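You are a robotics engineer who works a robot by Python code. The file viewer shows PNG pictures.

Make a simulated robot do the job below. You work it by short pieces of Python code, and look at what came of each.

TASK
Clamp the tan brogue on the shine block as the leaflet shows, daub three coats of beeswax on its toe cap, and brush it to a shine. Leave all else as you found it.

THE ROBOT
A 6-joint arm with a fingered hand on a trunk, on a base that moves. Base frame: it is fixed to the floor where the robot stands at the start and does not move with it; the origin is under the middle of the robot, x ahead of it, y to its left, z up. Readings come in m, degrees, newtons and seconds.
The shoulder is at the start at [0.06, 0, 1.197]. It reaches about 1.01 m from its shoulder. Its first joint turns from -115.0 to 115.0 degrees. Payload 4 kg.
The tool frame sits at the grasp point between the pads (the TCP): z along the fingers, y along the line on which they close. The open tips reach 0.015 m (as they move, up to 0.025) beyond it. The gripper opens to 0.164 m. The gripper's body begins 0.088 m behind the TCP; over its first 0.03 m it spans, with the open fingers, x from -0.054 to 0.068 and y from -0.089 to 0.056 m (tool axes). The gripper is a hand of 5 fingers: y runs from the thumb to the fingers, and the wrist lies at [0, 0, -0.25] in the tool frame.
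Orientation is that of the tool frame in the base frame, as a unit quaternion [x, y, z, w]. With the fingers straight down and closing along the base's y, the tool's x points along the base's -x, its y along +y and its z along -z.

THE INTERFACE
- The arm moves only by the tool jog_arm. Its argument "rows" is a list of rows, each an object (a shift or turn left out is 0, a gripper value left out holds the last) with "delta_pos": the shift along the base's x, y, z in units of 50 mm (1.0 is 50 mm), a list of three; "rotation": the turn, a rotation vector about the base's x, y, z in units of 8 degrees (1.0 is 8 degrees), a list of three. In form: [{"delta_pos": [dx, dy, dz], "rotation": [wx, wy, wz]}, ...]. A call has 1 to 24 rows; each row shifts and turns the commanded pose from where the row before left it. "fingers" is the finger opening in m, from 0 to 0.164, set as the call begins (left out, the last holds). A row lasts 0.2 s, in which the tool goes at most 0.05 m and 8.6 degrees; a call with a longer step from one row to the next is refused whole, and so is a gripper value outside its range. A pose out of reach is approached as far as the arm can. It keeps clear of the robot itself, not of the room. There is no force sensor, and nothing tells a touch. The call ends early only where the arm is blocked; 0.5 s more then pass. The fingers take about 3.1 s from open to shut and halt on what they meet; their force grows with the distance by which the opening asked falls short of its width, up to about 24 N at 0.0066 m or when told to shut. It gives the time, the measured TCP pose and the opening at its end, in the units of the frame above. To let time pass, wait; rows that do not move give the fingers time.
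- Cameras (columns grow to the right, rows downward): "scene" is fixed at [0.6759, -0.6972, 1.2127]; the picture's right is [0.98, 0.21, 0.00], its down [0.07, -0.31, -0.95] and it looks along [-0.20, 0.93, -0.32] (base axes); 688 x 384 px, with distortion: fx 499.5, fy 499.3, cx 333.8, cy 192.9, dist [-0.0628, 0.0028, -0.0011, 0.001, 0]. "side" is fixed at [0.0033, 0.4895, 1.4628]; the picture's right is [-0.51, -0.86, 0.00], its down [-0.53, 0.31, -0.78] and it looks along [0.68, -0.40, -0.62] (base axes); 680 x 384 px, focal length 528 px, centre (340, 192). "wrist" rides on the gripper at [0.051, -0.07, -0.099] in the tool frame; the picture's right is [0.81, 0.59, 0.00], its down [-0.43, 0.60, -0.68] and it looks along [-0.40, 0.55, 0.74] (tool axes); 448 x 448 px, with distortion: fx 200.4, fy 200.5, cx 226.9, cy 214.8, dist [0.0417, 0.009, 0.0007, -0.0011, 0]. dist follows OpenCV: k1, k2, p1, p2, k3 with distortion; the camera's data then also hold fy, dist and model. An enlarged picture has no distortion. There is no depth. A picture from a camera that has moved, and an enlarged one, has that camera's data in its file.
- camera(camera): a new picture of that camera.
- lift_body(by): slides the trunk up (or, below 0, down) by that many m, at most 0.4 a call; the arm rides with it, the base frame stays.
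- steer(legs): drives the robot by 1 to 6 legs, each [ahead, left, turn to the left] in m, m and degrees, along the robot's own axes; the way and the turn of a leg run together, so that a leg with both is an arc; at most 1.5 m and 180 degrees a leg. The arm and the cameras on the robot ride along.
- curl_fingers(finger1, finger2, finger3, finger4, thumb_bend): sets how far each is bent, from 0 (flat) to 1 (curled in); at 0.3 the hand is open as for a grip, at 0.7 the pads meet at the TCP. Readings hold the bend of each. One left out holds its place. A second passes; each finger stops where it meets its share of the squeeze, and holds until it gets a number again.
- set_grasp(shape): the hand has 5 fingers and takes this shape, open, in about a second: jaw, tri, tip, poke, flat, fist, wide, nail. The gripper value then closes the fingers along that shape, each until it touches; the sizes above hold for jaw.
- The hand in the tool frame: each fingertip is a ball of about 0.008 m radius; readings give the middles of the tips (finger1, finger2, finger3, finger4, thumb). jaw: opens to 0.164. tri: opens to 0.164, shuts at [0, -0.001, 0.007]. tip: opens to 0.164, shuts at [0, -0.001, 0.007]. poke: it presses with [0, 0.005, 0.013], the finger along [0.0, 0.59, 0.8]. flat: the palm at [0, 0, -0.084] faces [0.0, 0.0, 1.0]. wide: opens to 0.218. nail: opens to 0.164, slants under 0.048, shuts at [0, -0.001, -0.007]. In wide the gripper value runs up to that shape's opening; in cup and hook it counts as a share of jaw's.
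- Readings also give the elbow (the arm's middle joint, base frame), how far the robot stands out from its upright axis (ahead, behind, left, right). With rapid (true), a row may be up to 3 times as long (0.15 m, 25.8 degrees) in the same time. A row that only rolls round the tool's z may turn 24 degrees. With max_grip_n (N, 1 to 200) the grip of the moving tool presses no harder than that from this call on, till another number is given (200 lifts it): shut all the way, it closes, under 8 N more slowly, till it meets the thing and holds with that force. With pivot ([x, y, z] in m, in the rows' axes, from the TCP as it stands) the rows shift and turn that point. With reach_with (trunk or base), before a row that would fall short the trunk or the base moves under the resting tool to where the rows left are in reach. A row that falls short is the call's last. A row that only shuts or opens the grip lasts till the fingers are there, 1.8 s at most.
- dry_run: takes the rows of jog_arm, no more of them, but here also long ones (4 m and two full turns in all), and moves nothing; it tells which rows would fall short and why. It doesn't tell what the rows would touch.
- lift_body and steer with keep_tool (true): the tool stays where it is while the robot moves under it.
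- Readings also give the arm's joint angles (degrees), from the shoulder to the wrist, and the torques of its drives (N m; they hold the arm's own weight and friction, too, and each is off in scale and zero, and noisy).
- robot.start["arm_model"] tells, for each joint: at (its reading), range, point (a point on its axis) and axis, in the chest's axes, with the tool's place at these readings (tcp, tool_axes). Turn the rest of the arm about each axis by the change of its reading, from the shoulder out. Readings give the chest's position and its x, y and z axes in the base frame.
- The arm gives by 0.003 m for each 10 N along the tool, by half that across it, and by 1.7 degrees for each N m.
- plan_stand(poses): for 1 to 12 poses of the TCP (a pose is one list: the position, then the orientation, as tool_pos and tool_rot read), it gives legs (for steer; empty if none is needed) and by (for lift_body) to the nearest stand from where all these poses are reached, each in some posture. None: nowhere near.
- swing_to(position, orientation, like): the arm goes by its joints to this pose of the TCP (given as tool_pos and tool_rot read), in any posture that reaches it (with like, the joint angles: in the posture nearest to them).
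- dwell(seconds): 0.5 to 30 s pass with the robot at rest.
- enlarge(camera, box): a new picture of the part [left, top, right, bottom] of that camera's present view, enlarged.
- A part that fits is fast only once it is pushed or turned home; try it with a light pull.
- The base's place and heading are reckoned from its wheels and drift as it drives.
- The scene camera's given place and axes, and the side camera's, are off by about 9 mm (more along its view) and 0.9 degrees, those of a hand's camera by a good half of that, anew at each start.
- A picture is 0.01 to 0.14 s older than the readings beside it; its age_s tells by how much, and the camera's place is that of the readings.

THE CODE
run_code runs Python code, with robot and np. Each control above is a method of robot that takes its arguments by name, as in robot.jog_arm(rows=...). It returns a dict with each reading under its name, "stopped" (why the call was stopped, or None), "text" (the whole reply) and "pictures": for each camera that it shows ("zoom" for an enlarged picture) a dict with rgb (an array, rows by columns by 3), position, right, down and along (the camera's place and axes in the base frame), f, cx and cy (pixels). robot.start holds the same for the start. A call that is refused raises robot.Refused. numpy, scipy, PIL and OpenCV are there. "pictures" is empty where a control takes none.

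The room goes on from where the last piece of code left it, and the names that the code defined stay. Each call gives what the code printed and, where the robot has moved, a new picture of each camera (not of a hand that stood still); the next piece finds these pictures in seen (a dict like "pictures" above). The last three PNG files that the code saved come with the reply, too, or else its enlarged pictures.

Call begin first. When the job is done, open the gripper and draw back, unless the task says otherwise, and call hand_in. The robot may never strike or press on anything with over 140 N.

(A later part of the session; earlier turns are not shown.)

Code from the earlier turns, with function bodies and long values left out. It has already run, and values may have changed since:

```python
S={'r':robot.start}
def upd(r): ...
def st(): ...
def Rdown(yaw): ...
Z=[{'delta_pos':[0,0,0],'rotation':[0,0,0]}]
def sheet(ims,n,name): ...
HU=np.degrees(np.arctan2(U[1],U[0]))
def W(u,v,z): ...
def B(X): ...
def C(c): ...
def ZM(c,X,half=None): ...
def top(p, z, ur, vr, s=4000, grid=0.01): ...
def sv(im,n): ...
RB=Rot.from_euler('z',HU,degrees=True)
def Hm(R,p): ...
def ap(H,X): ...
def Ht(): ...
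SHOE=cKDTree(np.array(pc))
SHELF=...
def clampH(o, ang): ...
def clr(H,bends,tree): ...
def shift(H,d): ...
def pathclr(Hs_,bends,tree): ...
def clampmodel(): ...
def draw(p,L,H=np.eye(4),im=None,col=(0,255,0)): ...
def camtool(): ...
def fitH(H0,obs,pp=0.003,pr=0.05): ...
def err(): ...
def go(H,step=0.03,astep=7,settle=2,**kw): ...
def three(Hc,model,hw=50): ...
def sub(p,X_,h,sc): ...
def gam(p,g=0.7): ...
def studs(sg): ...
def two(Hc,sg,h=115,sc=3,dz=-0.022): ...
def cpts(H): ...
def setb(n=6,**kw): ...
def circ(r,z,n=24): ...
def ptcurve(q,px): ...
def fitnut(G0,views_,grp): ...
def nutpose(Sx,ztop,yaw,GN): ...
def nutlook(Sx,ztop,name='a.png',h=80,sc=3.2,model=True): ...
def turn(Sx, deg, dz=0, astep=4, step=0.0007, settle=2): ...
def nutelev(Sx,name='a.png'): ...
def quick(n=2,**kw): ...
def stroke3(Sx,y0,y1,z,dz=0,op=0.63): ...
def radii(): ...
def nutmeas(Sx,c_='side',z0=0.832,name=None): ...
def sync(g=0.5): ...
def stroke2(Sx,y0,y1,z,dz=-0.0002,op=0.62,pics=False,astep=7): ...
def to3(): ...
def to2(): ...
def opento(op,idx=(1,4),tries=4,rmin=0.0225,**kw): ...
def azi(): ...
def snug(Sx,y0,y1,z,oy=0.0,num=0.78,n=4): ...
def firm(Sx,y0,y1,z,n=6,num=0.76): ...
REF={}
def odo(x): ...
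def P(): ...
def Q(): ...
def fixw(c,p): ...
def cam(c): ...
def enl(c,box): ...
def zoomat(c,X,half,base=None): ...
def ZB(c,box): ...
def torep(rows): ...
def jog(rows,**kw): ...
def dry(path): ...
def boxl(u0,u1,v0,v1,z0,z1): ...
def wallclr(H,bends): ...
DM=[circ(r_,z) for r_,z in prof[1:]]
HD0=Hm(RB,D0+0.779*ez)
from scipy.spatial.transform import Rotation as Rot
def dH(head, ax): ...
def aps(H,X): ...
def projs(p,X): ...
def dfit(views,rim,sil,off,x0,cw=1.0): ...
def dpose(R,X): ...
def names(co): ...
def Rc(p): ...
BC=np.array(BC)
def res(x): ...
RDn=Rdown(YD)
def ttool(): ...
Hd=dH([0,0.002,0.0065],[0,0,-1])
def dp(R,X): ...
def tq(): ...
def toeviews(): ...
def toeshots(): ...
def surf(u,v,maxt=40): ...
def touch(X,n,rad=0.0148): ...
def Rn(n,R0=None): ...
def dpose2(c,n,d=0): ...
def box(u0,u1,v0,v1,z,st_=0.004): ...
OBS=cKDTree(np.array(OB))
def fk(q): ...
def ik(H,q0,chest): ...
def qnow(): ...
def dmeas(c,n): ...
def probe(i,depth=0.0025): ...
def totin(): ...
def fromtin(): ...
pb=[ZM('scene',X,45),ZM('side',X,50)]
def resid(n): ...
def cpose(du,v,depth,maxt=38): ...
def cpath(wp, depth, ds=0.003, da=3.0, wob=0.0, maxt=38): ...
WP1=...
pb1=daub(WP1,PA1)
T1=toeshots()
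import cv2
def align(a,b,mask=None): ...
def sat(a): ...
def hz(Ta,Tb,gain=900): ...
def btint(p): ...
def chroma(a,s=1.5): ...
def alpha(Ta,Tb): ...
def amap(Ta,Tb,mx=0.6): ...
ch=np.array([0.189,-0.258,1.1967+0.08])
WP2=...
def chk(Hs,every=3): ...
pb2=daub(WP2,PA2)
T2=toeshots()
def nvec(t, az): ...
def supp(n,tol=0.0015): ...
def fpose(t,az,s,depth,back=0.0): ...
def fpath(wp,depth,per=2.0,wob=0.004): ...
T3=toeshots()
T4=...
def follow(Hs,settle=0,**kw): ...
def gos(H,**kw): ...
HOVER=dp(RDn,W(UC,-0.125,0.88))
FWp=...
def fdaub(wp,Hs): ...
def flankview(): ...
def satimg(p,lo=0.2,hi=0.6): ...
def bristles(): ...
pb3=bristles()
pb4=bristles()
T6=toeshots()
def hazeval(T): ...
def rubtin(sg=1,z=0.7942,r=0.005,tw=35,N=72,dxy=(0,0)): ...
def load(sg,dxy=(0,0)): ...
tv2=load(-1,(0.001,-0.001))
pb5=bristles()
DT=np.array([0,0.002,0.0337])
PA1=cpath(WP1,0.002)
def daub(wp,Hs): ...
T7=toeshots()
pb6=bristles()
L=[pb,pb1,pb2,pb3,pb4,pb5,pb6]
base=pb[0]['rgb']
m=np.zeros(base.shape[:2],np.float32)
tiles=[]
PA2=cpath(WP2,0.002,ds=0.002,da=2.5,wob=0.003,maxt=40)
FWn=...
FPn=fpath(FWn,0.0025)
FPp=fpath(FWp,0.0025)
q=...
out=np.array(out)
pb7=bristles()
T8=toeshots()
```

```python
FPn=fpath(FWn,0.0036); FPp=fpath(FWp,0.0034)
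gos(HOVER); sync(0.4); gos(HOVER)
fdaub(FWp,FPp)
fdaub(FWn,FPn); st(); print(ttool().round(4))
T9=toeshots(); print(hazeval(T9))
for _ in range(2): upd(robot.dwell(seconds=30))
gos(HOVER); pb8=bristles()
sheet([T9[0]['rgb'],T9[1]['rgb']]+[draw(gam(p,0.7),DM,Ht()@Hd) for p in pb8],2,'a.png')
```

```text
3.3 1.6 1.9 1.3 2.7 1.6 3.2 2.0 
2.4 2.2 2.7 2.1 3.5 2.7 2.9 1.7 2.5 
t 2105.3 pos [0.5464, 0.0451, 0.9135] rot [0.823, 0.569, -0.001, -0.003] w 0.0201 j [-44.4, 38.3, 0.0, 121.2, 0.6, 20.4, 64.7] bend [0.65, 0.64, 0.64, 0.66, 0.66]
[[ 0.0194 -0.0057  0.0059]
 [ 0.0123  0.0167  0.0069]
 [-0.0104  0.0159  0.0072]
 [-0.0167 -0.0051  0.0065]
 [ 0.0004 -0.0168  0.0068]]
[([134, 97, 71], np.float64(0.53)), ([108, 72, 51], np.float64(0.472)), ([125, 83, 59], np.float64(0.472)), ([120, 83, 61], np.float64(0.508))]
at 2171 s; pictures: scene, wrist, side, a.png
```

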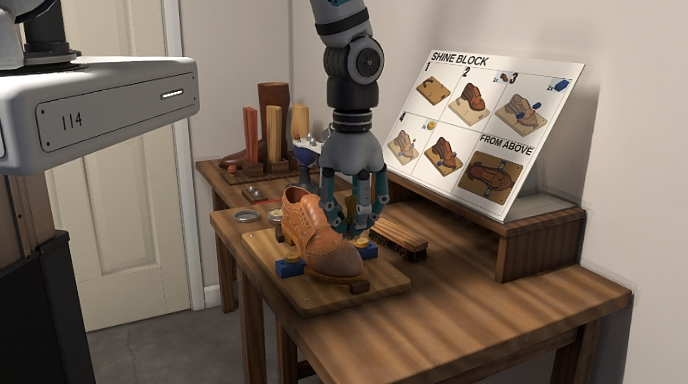

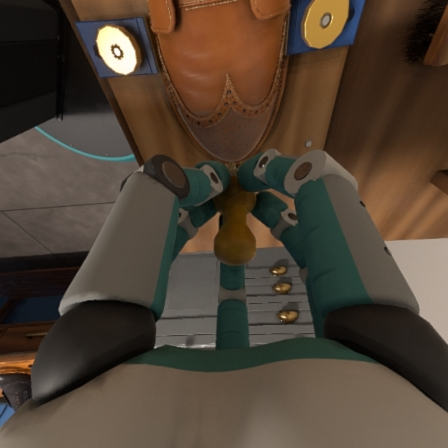

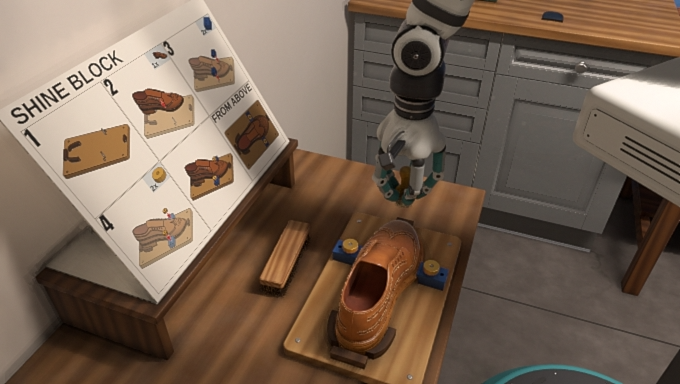

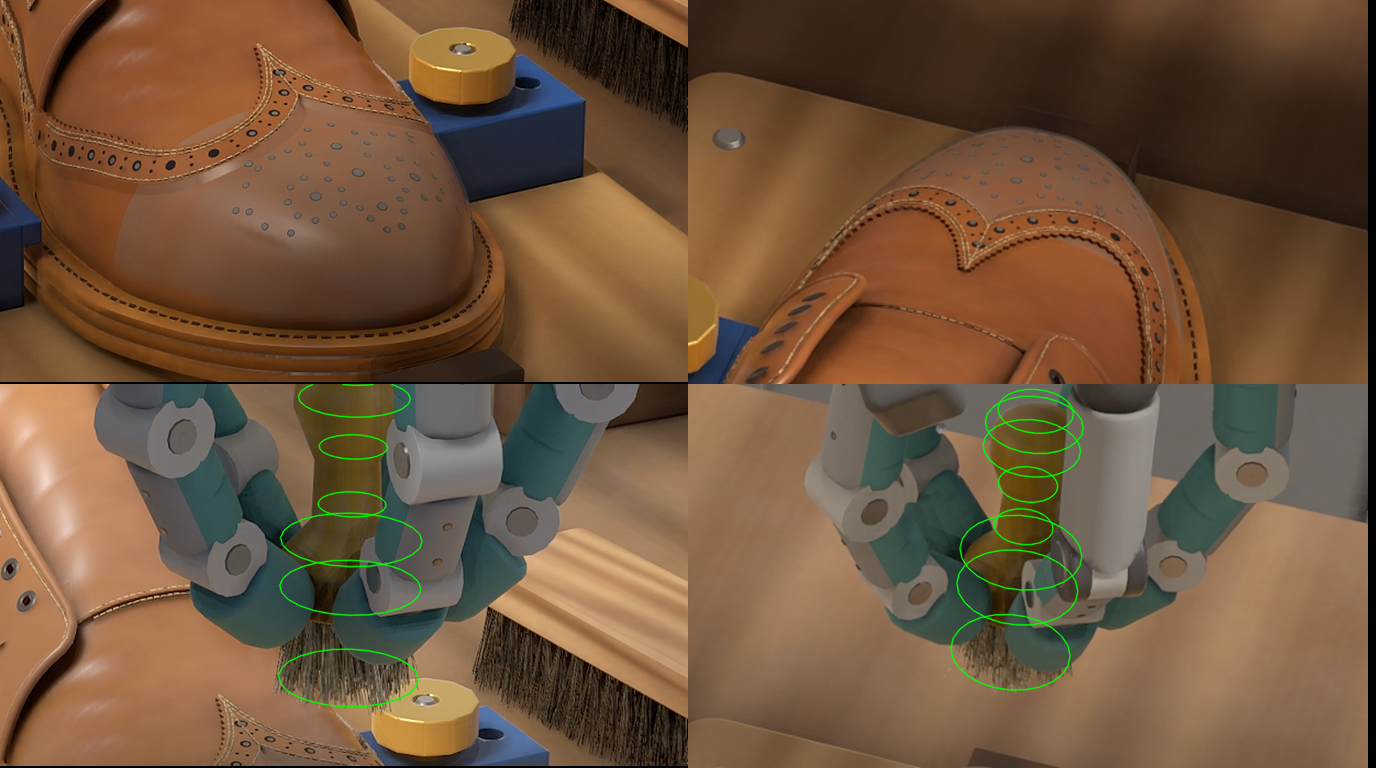

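```python
tiles=[cv2.resize(T[0]['rgb'][10:150,390:600],None,fx=2,fy=2,interpolation=cv2.INTER_CUBIC) for T in [REF['T0'],T1,T2,T3,T4,T6,T7,T8,T9]]
sheet(tiles,3,'a.png')
```

```text
at 2171 s; pictures: a.png
```

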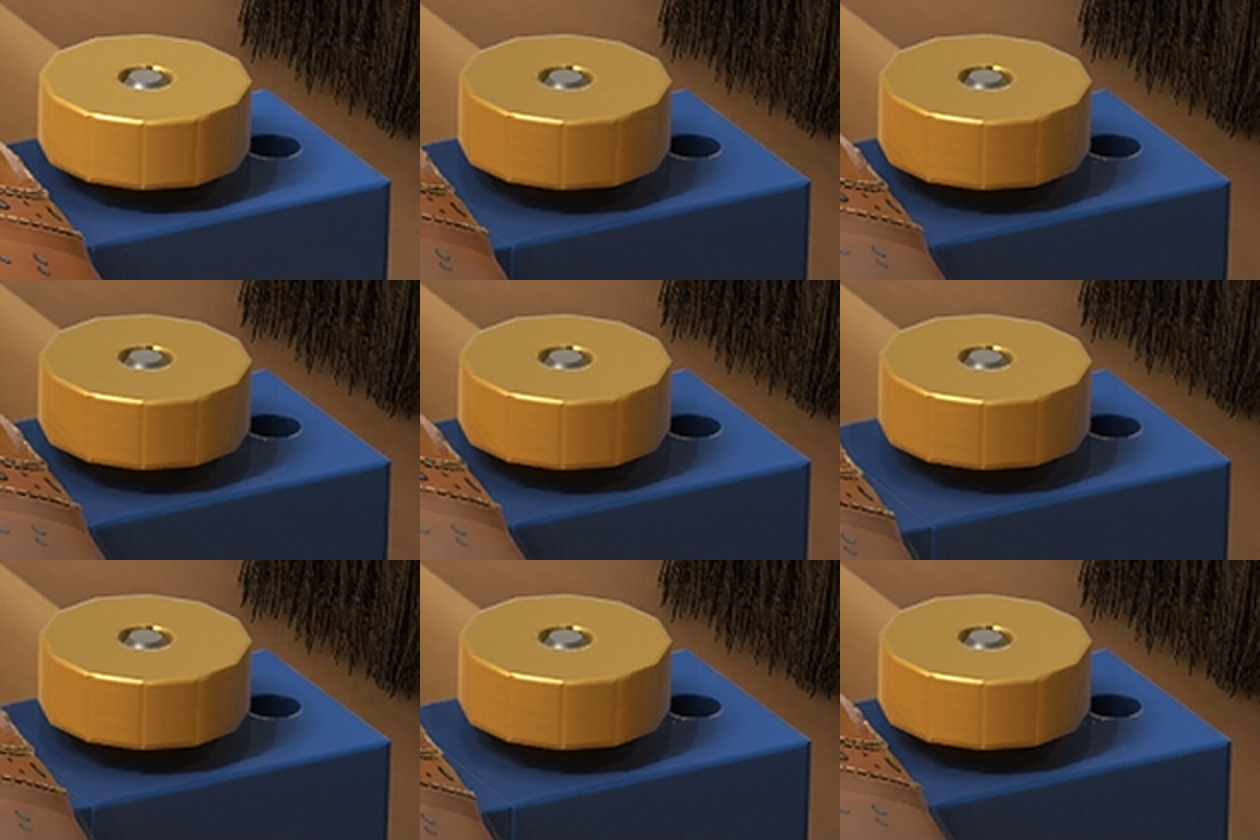

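```python
TC=np.array([0.0137,0.2275])
tv3=load(-1,(0.0,-0.001))
daub(WP1,PA1)
daub(WP2,PA2); st()
sheet([top(p,0.797,(-0.025,0.055),(0.185,0.265),s=5000) for p in [REF['tin'][2],tv2,tv3]],3,'b.png')
```

```text
in wax [0.0143 0.2268 0.7966]
[0.1 1.3 1.8] [  1.6 -23.1   0.6  -6.   -0.1   0.   -0.2]
[0.1 1.6 1.2] [  0.3 -23.1   0.4  -5.   -0.3   0.   -0. ]
[1.9 0.2 2.2] [  0.1 -23.9   0.7  -5.   -0.    0.3  -0. ]
3.2 1.2 1.8 2.4 1.4 2.3 2.2 
2.0 1.7 1.4 1.6 2.4 1.4 1.7 2.0 1.8 
t 2265.9 pos [0.5477, 0.0458, 0.914] rot [0.823, 0.569, 0.002, 0.0] w 0.0195 j [-44.5, 38.4, 0.0, 121.0, 0.0, 20.3, 65.4] bend [0.65, 0.64, 0.64, 0.65, 0.66]
at 2266 s; pictures: scene, wrist, side, b.png
```

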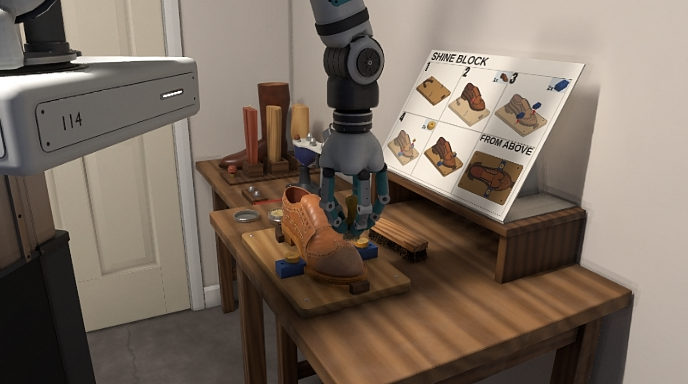

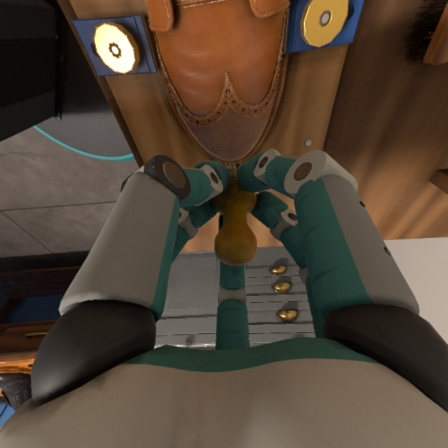

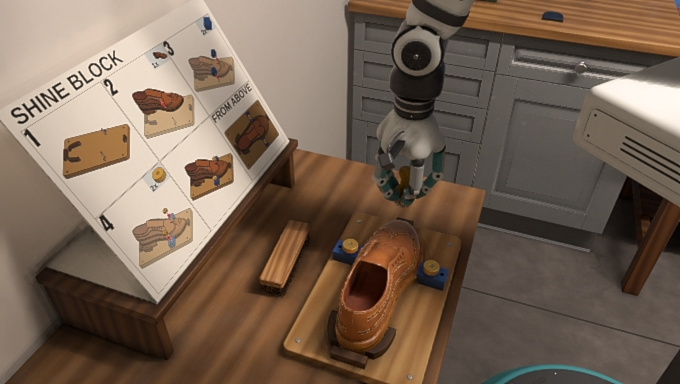

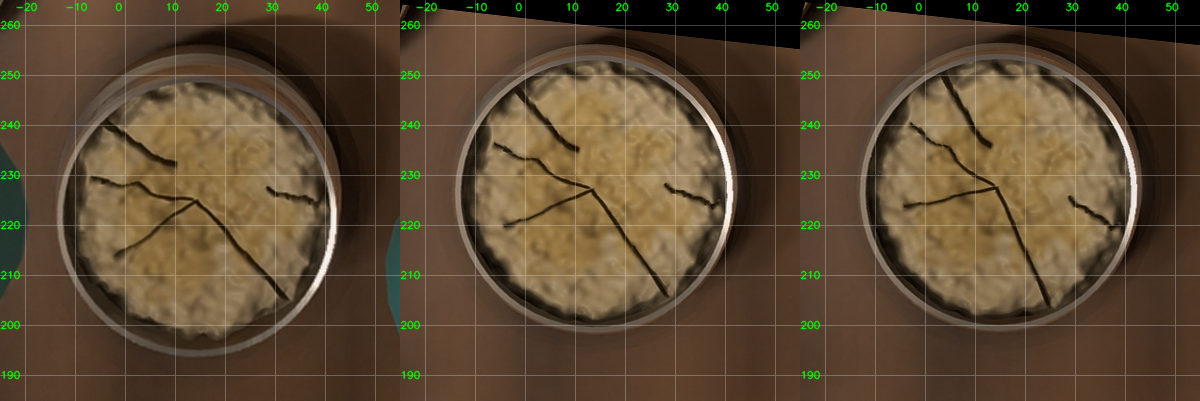

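```python
FPn_a=fpath(FWn,0.003); FPp_a=fpath(FWp,0.003)
fdaub(FWn,FPn_a)
fdaub(FWp,FPp_a)
fdaub(FWp,FPp)
fdaub(FWn,FPn); st(); print(ttool().round(4))
T10=toeshots(); REF['T10']=T10; print(hazeval(T10))
F3=flankview()
sheet([T10[0]['rgb'],T10[1]['rgb'],gam(T10[2],0.7)['rgb'],gam(F3,0.8)['rgb']],2,'a.png')
```

```text
1.9 2.0 2.7 2.0 2.1 2.5 3.0 1.4 2.1 
4.1 3.0 1.8 1.2 1.0 1.6 2.0 2.0 
3.7 1.8 1.7 1.1 1.6 2.6 3.4 2.7 
3.7 1.9 3.2 2.7 2.9 2.6 2.4 2.2 2.8 
t 2397.8 pos [0.5475, 0.0442, 0.9134] rot [0.822, 0.569, 0.002, -0.001] w 0.0194 j [-44.4, 38.1, 0.0, 121.5, 0.1, 20.1, 65.1] bend [0.65, 0.64, 0.64, 0.65, 0.66]
[[ 0.0194 -0.0059  0.0059]
 [ 0.0116  0.0173  0.0076]
 [-0.0108  0.0162  0.0065]
 [-0.0164 -0.0048  0.0073]
 [-0.0003 -0.0168  0.0071]]
[([133, 96, 71], np.float64(0.534)), ([107, 72, 51], np.float64(0.477)), ([125, 83, 59], np.float64(0.472)), ([119, 82, 60], np.float64(0.504))]
(array([-0.7266,  1.4071,  1.0205]), array([-0.1539,  0.1097,  0.0637]))
at 2404 s; pictures: scene, wrist, side, a.png
```

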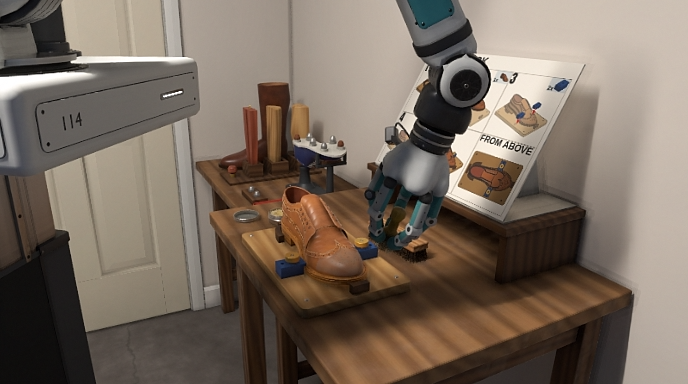

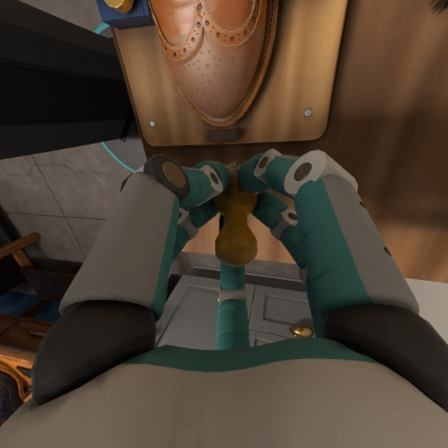

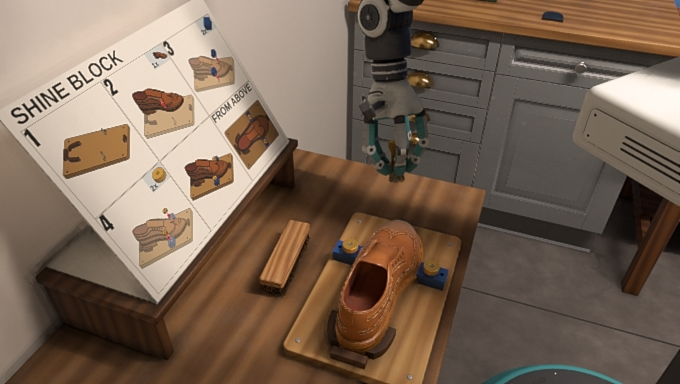

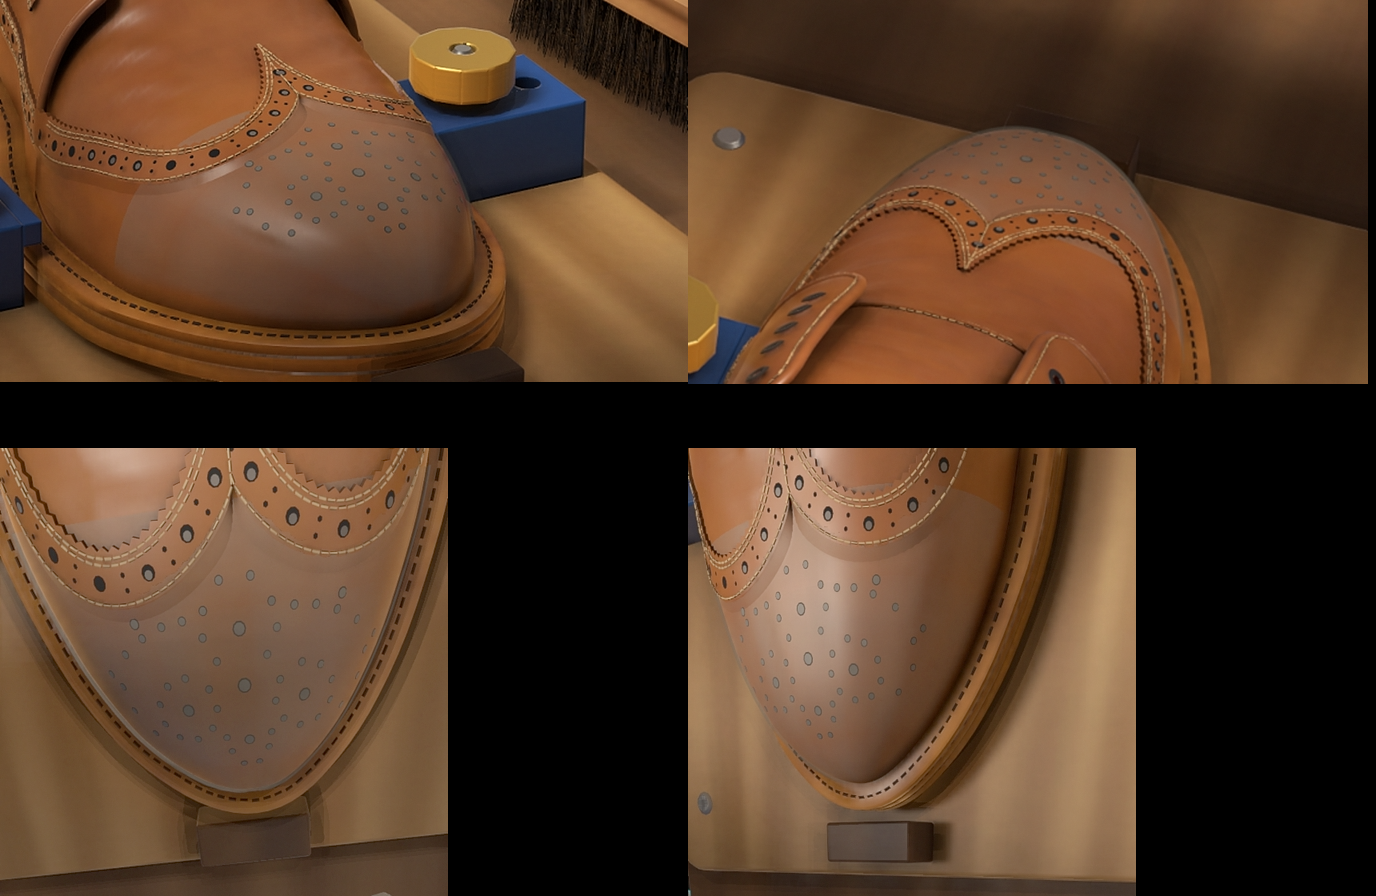

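```python
gos(dp(RDn,W(0.09,-0.26,0.88))); sync(0.4)
RP=Rdown(HU-126)
D0=B(HD0[:3,3]); print(D0)
for u,v in [(0.325,-0.286),(0.325,-0.292),(0.325,-0.297),(0.322,-0.30)]:
    for b in [0.65,0.595]:
        Hs=[dp(RP,W(u,v,0.779+dz)) for dz in np.arange(0,0.13,0.01)]
        print(u,v,b,round(1000*np.hypot(u-D0[0],v-D0[1])),np.min([clr(H,[b]*5,SHELF) for H in Hs],axis=0),wallclr(Hs[0],[b]*5))
print(SHELF.data.shape, np.array([B(x) for x in SHELF.data[::7]]).min(0))
print(ik(dp(RP,W(0.325,-0.297,0.779)),qnow(),ch))
```

```text
[ 0.3297 -0.2658  0.779 ]
0.325 -0.286 0.65 21 [43. 56. 43. -2. -2.  8. 15. 18.] 8
0.325 -0.286 0.595 21 [47. 67. 47. -9. -8.  8. 15. 18.] 8
0.325 -0.292 0.65 27 [49. 62. 49.  4.  4. 11. 19. 24.] 8
0.325 -0.292 0.595 27 [53. 73. 53. -3. -3. 11. 19. 24.] 8
0.325 -0.297 0.65 32 [54. 67. 54.  9.  9. 14. 22. 29.] 8
0.325 -0.297 0.595 32 [58. 78. 58.  2.  2. 14. 22. 29.] 8
0.322 -0.3 0.65 35 [57. 70. 57. 12. 12. 16. 24. 32.] 11
0.322 -0.3 0.595 35 [61. 81. 61.  5.  5. 16. 24. 32.] 11
(26802, 3) [ 0.241 -0.236  0.779]
(array([-29.0756,  99.8892,  11.8038,   0.0295,  64.2033, 115.9074]), np.float64(12.660219708357834))
at 2405 s; pictures: scene, wrist, side
```

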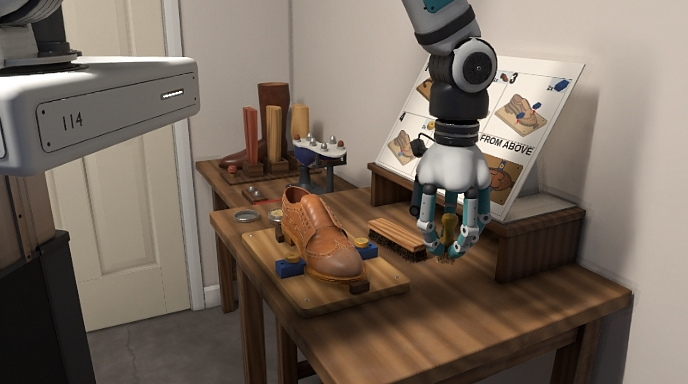

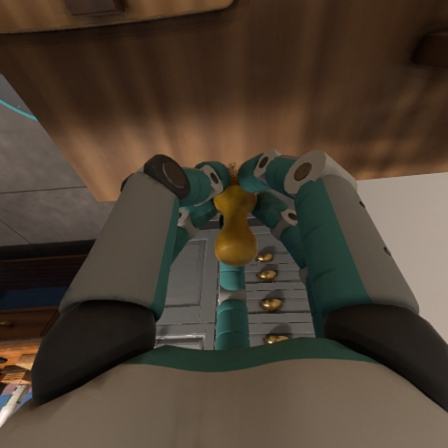

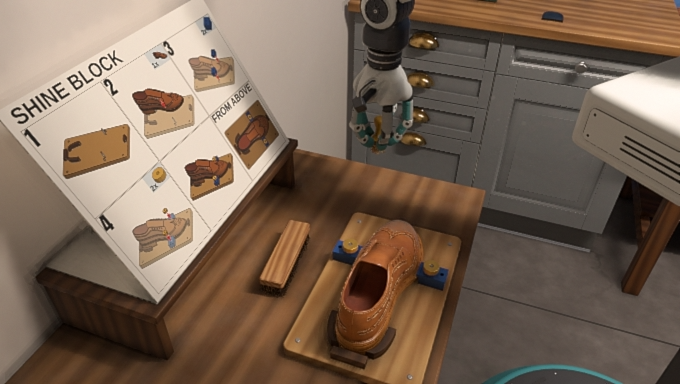

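```python
gos(dp(RDn,W(0.09,-0.27,0.97)))
upd(robot.lift_body(by=-0.12)); S['cmd'][2,3]-=0.12; print(err()); sync(0.7)
ch=np.array([0.189,-0.258,1.1967-0.04])
DR=np.array([0.318,-0.296])
path=[dp(RP,W(0.12,-0.32,0.86)),dp(RP,W(0.30,-0.32,0.83)),dp(RP,W(DR[0],-0.31,0.80))]
dry([S['cmd']]+path+[dp(RP,W(DR[0],DR[1],0.779))])
print(pathclr([S['cmd']]+path,[0.65]*5,SHELF))
for H in path: gos(H,step=0.025)
sync(0.4); st()
X=W(0.32,-0.27,0.86)
ps=[ZM('scene',X,90),ZM('side',X,70)]
sheet([gam(p,0.7)['rgb'] for p in ps if p is not None],2,'a.png')
```

```text
(array([-0.9783,  0.7398,  0.1924]), array([-0.    ,  0.    , -0.2662]))
every row is in reach
fingertips at the last pose, as now bent (base frame): [[0.92, 0.118, 0.806], [0.914, 0.096, 0.805], [0.891, 0.094, 0.805], [0.884, 0.116, 0.806], [0.9, 0.128, 0.805]]
[92. 33. 22.]
t 2416.7 pos [0.911, 0.1005, 0.834] rot [1.0, 0.031, -0.001, 0.002] w 0.0193 j [-28.1, 85.0, 0.0, 19.4, -0.1, 75.6, 114.7] bend [0.65, 0.64, 0.64, 0.65, 0.66]
at 2417 s; pictures: scene, wrist, side, a.png
```

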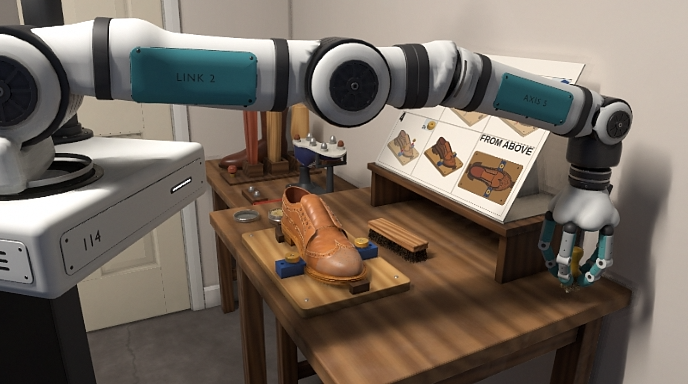

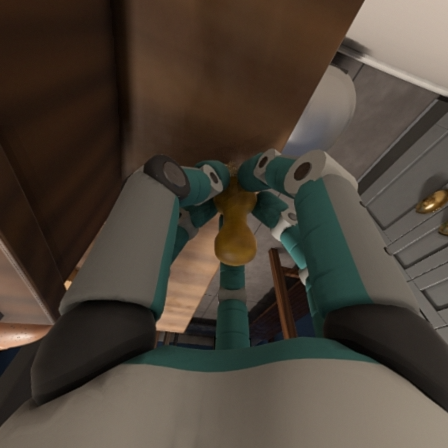

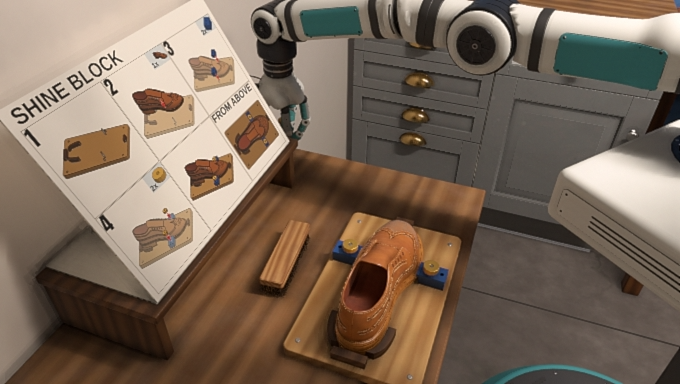

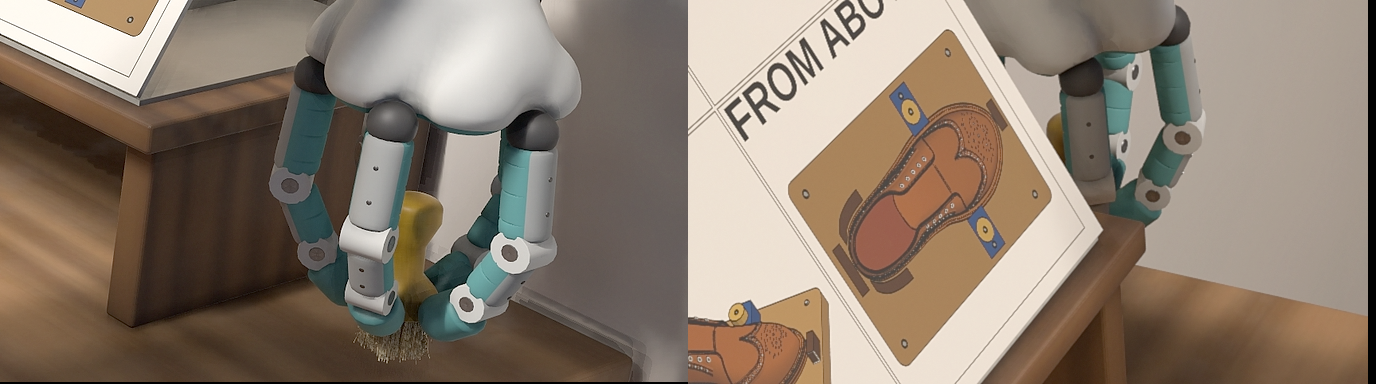

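```python
gos(dp(RP,W(DR[0],DR[1],0.792)),step=0.005); print(err())
for z in [0.784,0.781,0.7795,0.7785,0.7775]:
    go(dp(RP,W(DR[0],DR[1],z)),step=0.003,settle=1)
    b=B(ap(Ht(),DT)); print(z,b.round(4),tq().round(1))
    if b[2]-z>0.0013 and z<0.781: break
X=W(DR[0],DR[1],0.82)
ps=[ZM('scene',X,50)]
jog(Z*2,fingers=0.0,max_grip_n=4)
jog(Z*4,fingers=0.03); st()
jog(Z*4,fingers=0.043); st(); print(np.linalg.norm(ttool()[:,:2],axis=1).round(4))
ps+=[ZM('scene',X,50),ZM('wrist',X,90)]
sheet([gam(p,0.7)['rgb'] for p in ps if p is not None],2,'a.png')
```

```text
(array([0.142 , 0.3597, 0.0924]), array([-0.1813,  0.14  ,  0.2208]))
0.784 [ 0.319  -0.2952  0.7849] [ -0.2 -31.5   0.3 -10.1  -0.1  -0.   -0.1]
0.781 [ 0.3187 -0.2954  0.7827] [ -0.5 -31.2   0.9  -9.9   0.   -0.1  -0. ]
0.7795 [ 0.3184 -0.2961  0.7795] [ -0.5 -30.7   1.4  -9.3  -0.   -0.1   0. ]
0.7785 [ 0.3184 -0.296   0.7795] [ -0.2 -30.5   0.5  -9.8   0.1   0.   -0.1]
0.7775 [ 0.3186 -0.2962  0.7792] [  0.1 -28.7   0.2  -9.4   0.    0.   -0. ]
t 2424.2 pos [0.9009, 0.1124, 0.8103] rot [1.0, 0.031, 0.0, 0.002] w 0.0306 j [-29.2, 86.7, 0.0, 19.5, -0.1, 73.7, 115.8] bend [0.63, 0.63, 0.62, 0.62, 0.62]
t 2425.6 pos [0.9008, 0.1125, 0.8103] rot [1.0, 0.031, 0.0, 0.002] w 0.0422 j [-29.2, 86.7, 0.0, 19.5, -0.1, 73.7, 115.8] bend [0.6, 0.6, 0.6, 0.59, 0.6]
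[0.0289 0.0292 0.03   0.0301 0.0282]
at 2426 s; pictures: scene, wrist, side, a.png
```

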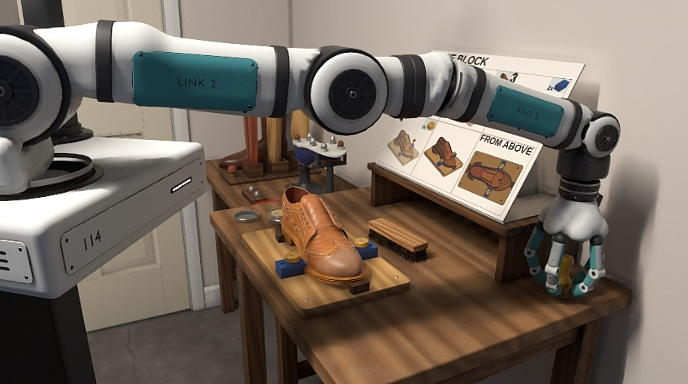

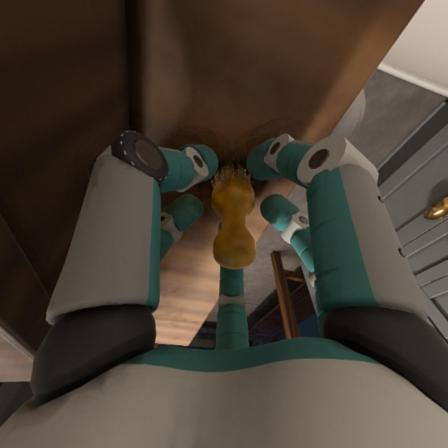

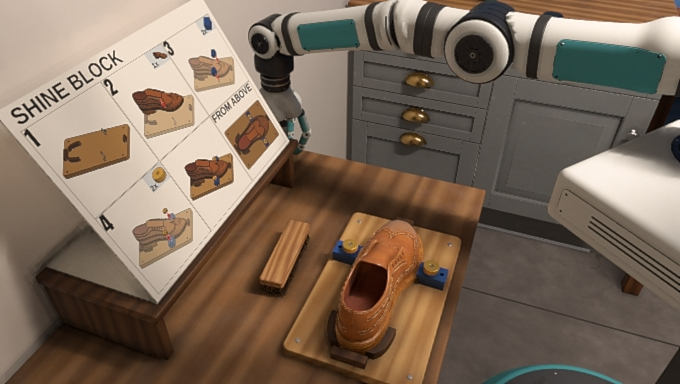

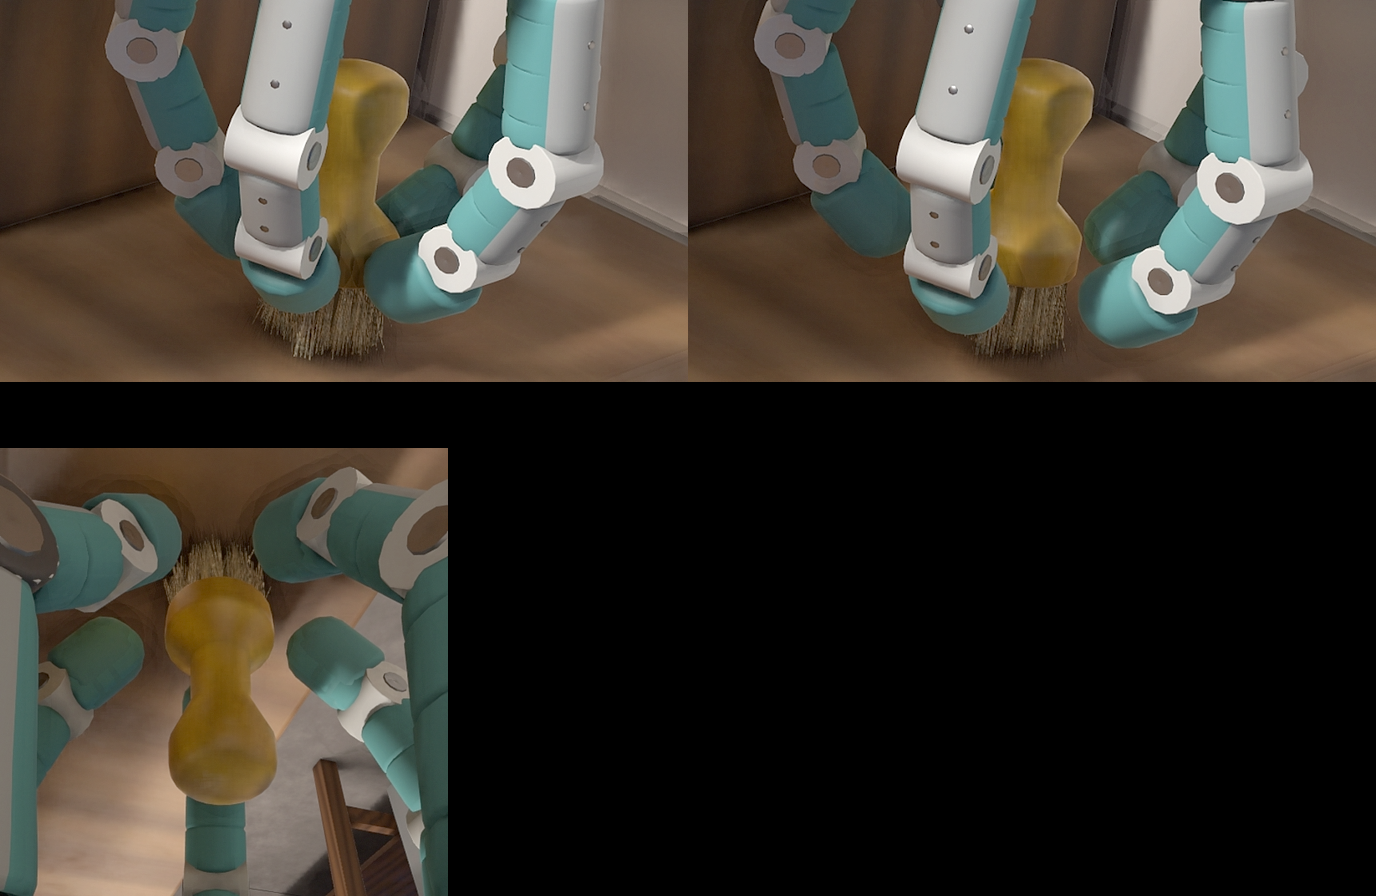

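```python
go(shift(S['cmd'],[0,0,0.02]),step=0.005); print(err())
upd(robot.lift_body(by=0.10)); S['cmd'][2,3]+=0.10; print(err()); sync(0.6); st()
ch=np.array([0.189,-0.258,1.1967+0.06])
gos(Hm(RP,W(0.20,-0.31,0.95)),step=0.03); gos(Hm(RDn,W(0.09,-0.26,0.95)))
X=W(DR[0],DR[1],0.81)
ps=[ZM('scene',X,60)]
im=draw(gam(ps[0],0.7),DM,Hm(RB,W(DR[0],DR[1],0.779))); im=draw(ps[0],DM,HD0,im=im,col=(255,0,0))
sv(im,'a.png'); print(S['r']['chest position'])
```

```text
(array([ 0.5631, -1.0197, -0.1076]), array([-0.1813,  0.14  ,  0.2208]))
(array([0.5781, 0.2609, 0.2924]), array([-0.1813,  0.14  ,  0.2208]))
t 2428.8 pos [0.9013, 0.1133, 0.9314] rot [1.0, 0.031, 0.0, 0.002] w 0.0422 j [-29.2, 82.6, 0.0, 24.2, -0.1, 73.1, 115.8] bend [0.6, 0.6, 0.6, 0.59, 0.6]
[0.1836, -0.2555, 1.2563]
at 2434 s; pictures: scene, wrist, side, a.png
```

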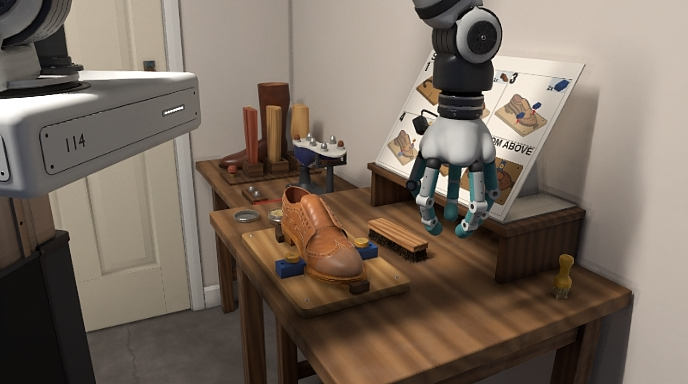

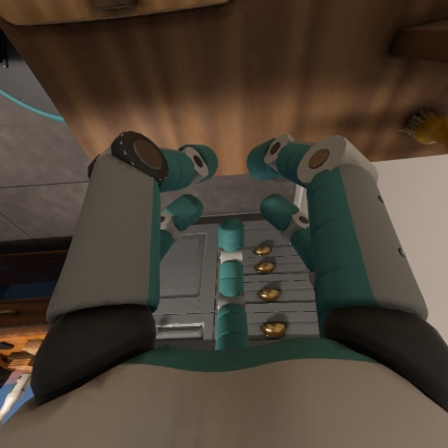

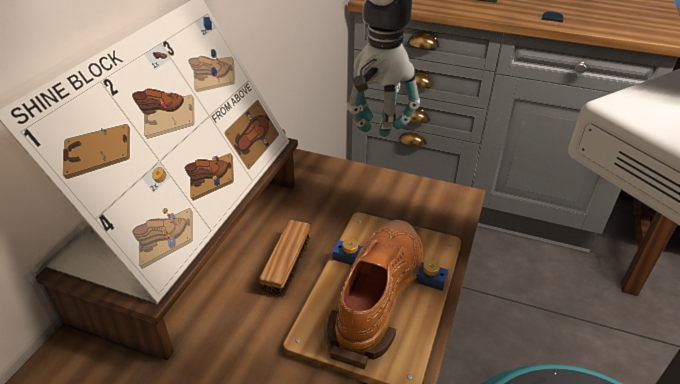

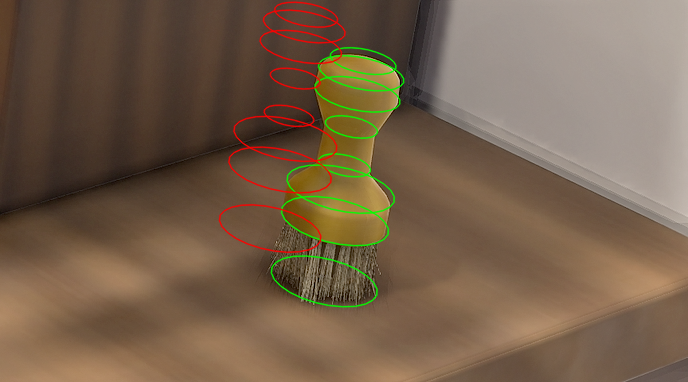

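```python
BCEN=np.array([0.1731,-0.0088]); dv=(BC[2]+BC[3]-BC[0]-BC[1])/2; BANG=np.degrees(np.arctan2(-dv[0],dv[1])); print(BANG,np.linalg.norm(dv))
RG=Rdown(HU+BANG)
HB0=Hm(Rot.from_euler('z',HU+BANG,degrees=True),W(BCEN[0],BCEN[1],0.779))   # brush frame: x across, y along, z up, origin on bristle face
def rect(a,b,z): return np.array([[-a,-b,z],[a,-b,z],[a,b,z],[-a,b,z],[-a,-b,z]])
BM=[rect(0.020,0.075,0.036),rect(0.020,0.075,0.022),rect(0.020,0.075,0.0)]
pre=[0.27,0.52,0.52,0.27,0.52]
for z in [0.95,0.90,0.87,0.84,0.815]:
    H=Hm(RG,W(BCEN[0],BCEN[1],z)); print(z,clr(H,pre,SHELF),clr(H,pre,SHOE),clr(H,pre,OBS))
jog(Z*4,fingers=0.075,max_grip_n=200)
setb(finger1=0.27,finger4=0.27); st(); print(ttool().round(4))
X=W(0.172,0,0.81)
ps=[ZM('scene',X,55),ZM('side',X,80)]
sheet([draw(gam(p,0.7),BM,HB0) for p in ps],2,'a.png')
```

```text
5.587542959823022 0.1463865473100191
0.95 [108.  53.  49.  93. 114.  99. 175. 153.] [110. 172. 182. 147. 103. 174. 149. 257.] [142. 164. 159. 131. 114. 210. 220. 298.]
0.9 [ 94.  18.  13.  77. 102.  74. 146. 129.] [ 93. 159. 165. 118.  76. 137. 104. 215.] [ 94. 132. 126.  92.  71. 162. 173. 250.]
0.87 [ 90.  11.   3.  75. 103.  60. 125. 114.] [ 88. 156. 157. 106.  66. 117.  80. 191.] [ 67. 115. 112.  71.  47. 134. 146. 222.]
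0.84 [ 83.   7.  -0.  72. 109.  41. 109. 100.] [ 82. 149. 150.  95.  59. 101.  58. 169.] [ 42. 102. 105.  55.  26. 107. 120. 194.]
0.815 [ 77.  13.   6.  68. 104.  22.  99.  88.] [ 79. 147. 148.  92.  53.  90.  44. 151.] [ 27.  96. 101.  44.  12.  85.  99. 171.]
t 2438.6 pos [0.7021, -0.0068, 0.9494] rot [0.823, 0.568, -0.002, -0.001] w 0.0754 j [-28.4, 39.2, 0.0, 104.6, 0.1, 36.3, 49.3] bend [0.27, 0.52, 0.52, 0.27, 0.52]
[[ 0.0895 -0.0287  0.0053]
 [ 0.027   0.0364  0.007 ]
 [-0.0273  0.0359  0.0077]
 [-0.0889 -0.0289  0.0054]
 [ 0.0005 -0.0455  0.0065]]
at 2439 s; pictures: scene, wrist, side, a.png
```

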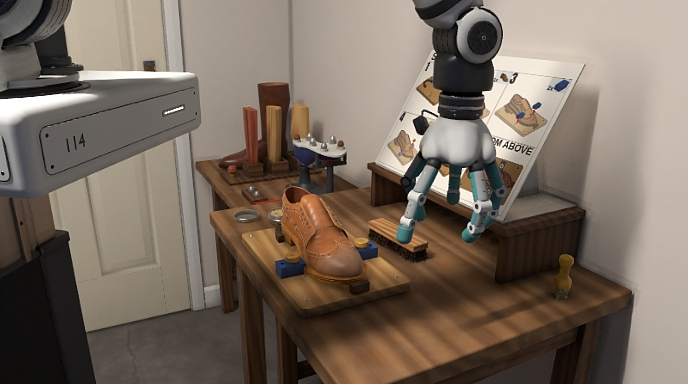

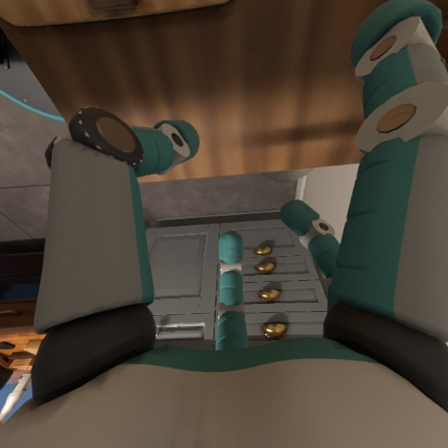

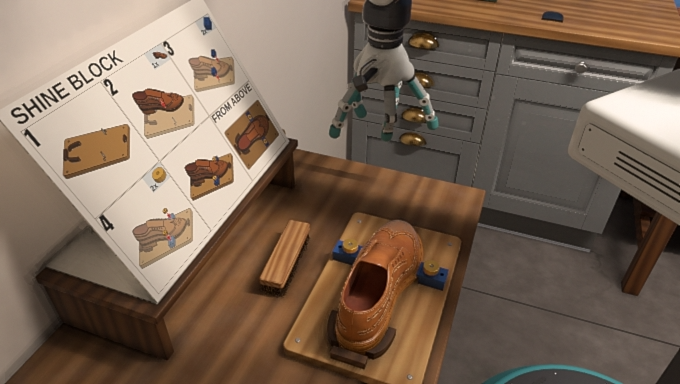

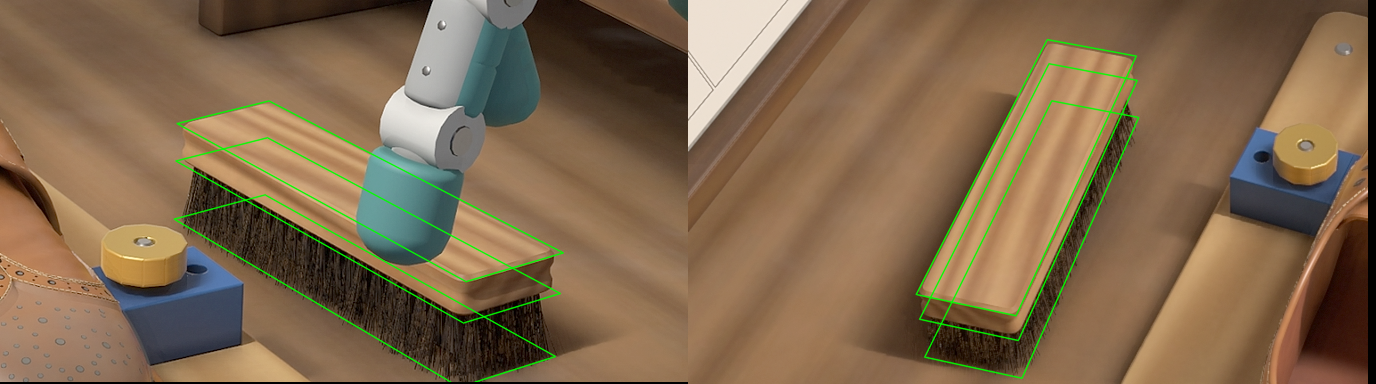

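```python
setb(finger2=0.535,finger3=0.535,thumb_bend=0.55); st(); print(ttool().round(4))
def bpose(dx,z): return Hm(RG,ap(HB0,np.array([dx,0,z-0.779])))
pre=[0.27,0.535,0.535,0.27,0.55]
for dx,z in [(-0.012,0.95),(-0.012,0.87),(-0.010,0.84),(-0.004,0.828),(-0.0015,0.816)]:
    H=bpose(dx,z); print(z,clr(H,pre,SHELF),clr(H,pre,OBS))
gos(Hm(Rdown(HU-30),W(0.12,-0.12,0.98))); gos(bpose(-0.02,0.96)); sync(0.4)
gos(bpose(-0.012,0.88),step=0.02); gos(bpose(-0.010,0.842),step=0.01); sync(0.3); st()
X=W(0.172,0,0.83)
ps=[ZM('scene',X,70),ZM('side',X,90),C('wrist')]
sheet([gam(p,0.7)['rgb'] for p in ps[:2]]+[draw(gam(ps[2],0.7),BM[:1],HB0)],2,'a.png')
```

```text
t 2440.5 pos [0.7021, -0.0068, 0.9494] rot [0.823, 0.568, -0.002, -0.001] w 0.0746 j [-28.4, 39.2, 0.0, 104.6, 0.1, 36.3, 49.3] bend [0.27, 0.53, 0.53, 0.27, 0.55]
[[ 0.0895 -0.0287  0.0053]
 [ 0.0262  0.0354  0.0073]
 [-0.0259  0.0358  0.0068]
 [-0.0889 -0.0289  0.0054]
 [-0.0001 -0.0387  0.0072]]
0.95 [118.  61.  58. 103. 119. 109. 185. 164.] [140. 154. 150. 126. 112. 207. 220. 295.]
0.87 [102.  23.  16.  87. 109.  70. 135. 125.] [ 62. 103.  99.  64.  44. 130. 144. 218.]
0.84 [ 92.  18.  10.  82. 114.  47. 117. 108.] [ 36.  90.  92.  47.  22. 103. 117. 190.]
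0.828 [ 83.  13.   6.  74. 110.  34. 107.  97.] [ 31.  92.  97.  45.  17.  95. 109. 181.]
0.816 [ 78.  14.   8.  70. 105.  23. 100.  89.] [ 26.  92.  97.  42.  14.  86. 100. 171.]
t 2446.6 pos [0.5998, 0.2341, 0.8421] rot [0.384, 0.923, 0.0, -0.001] w 0.0746 j [-53.7, 61.3, 0.0, 81.3, 0.2, 37.3, 8.9] bend [0.27, 0.53, 0.53, 0.27, 0.55]
at 2447 s; pictures: scene, wrist, side, a.png
```

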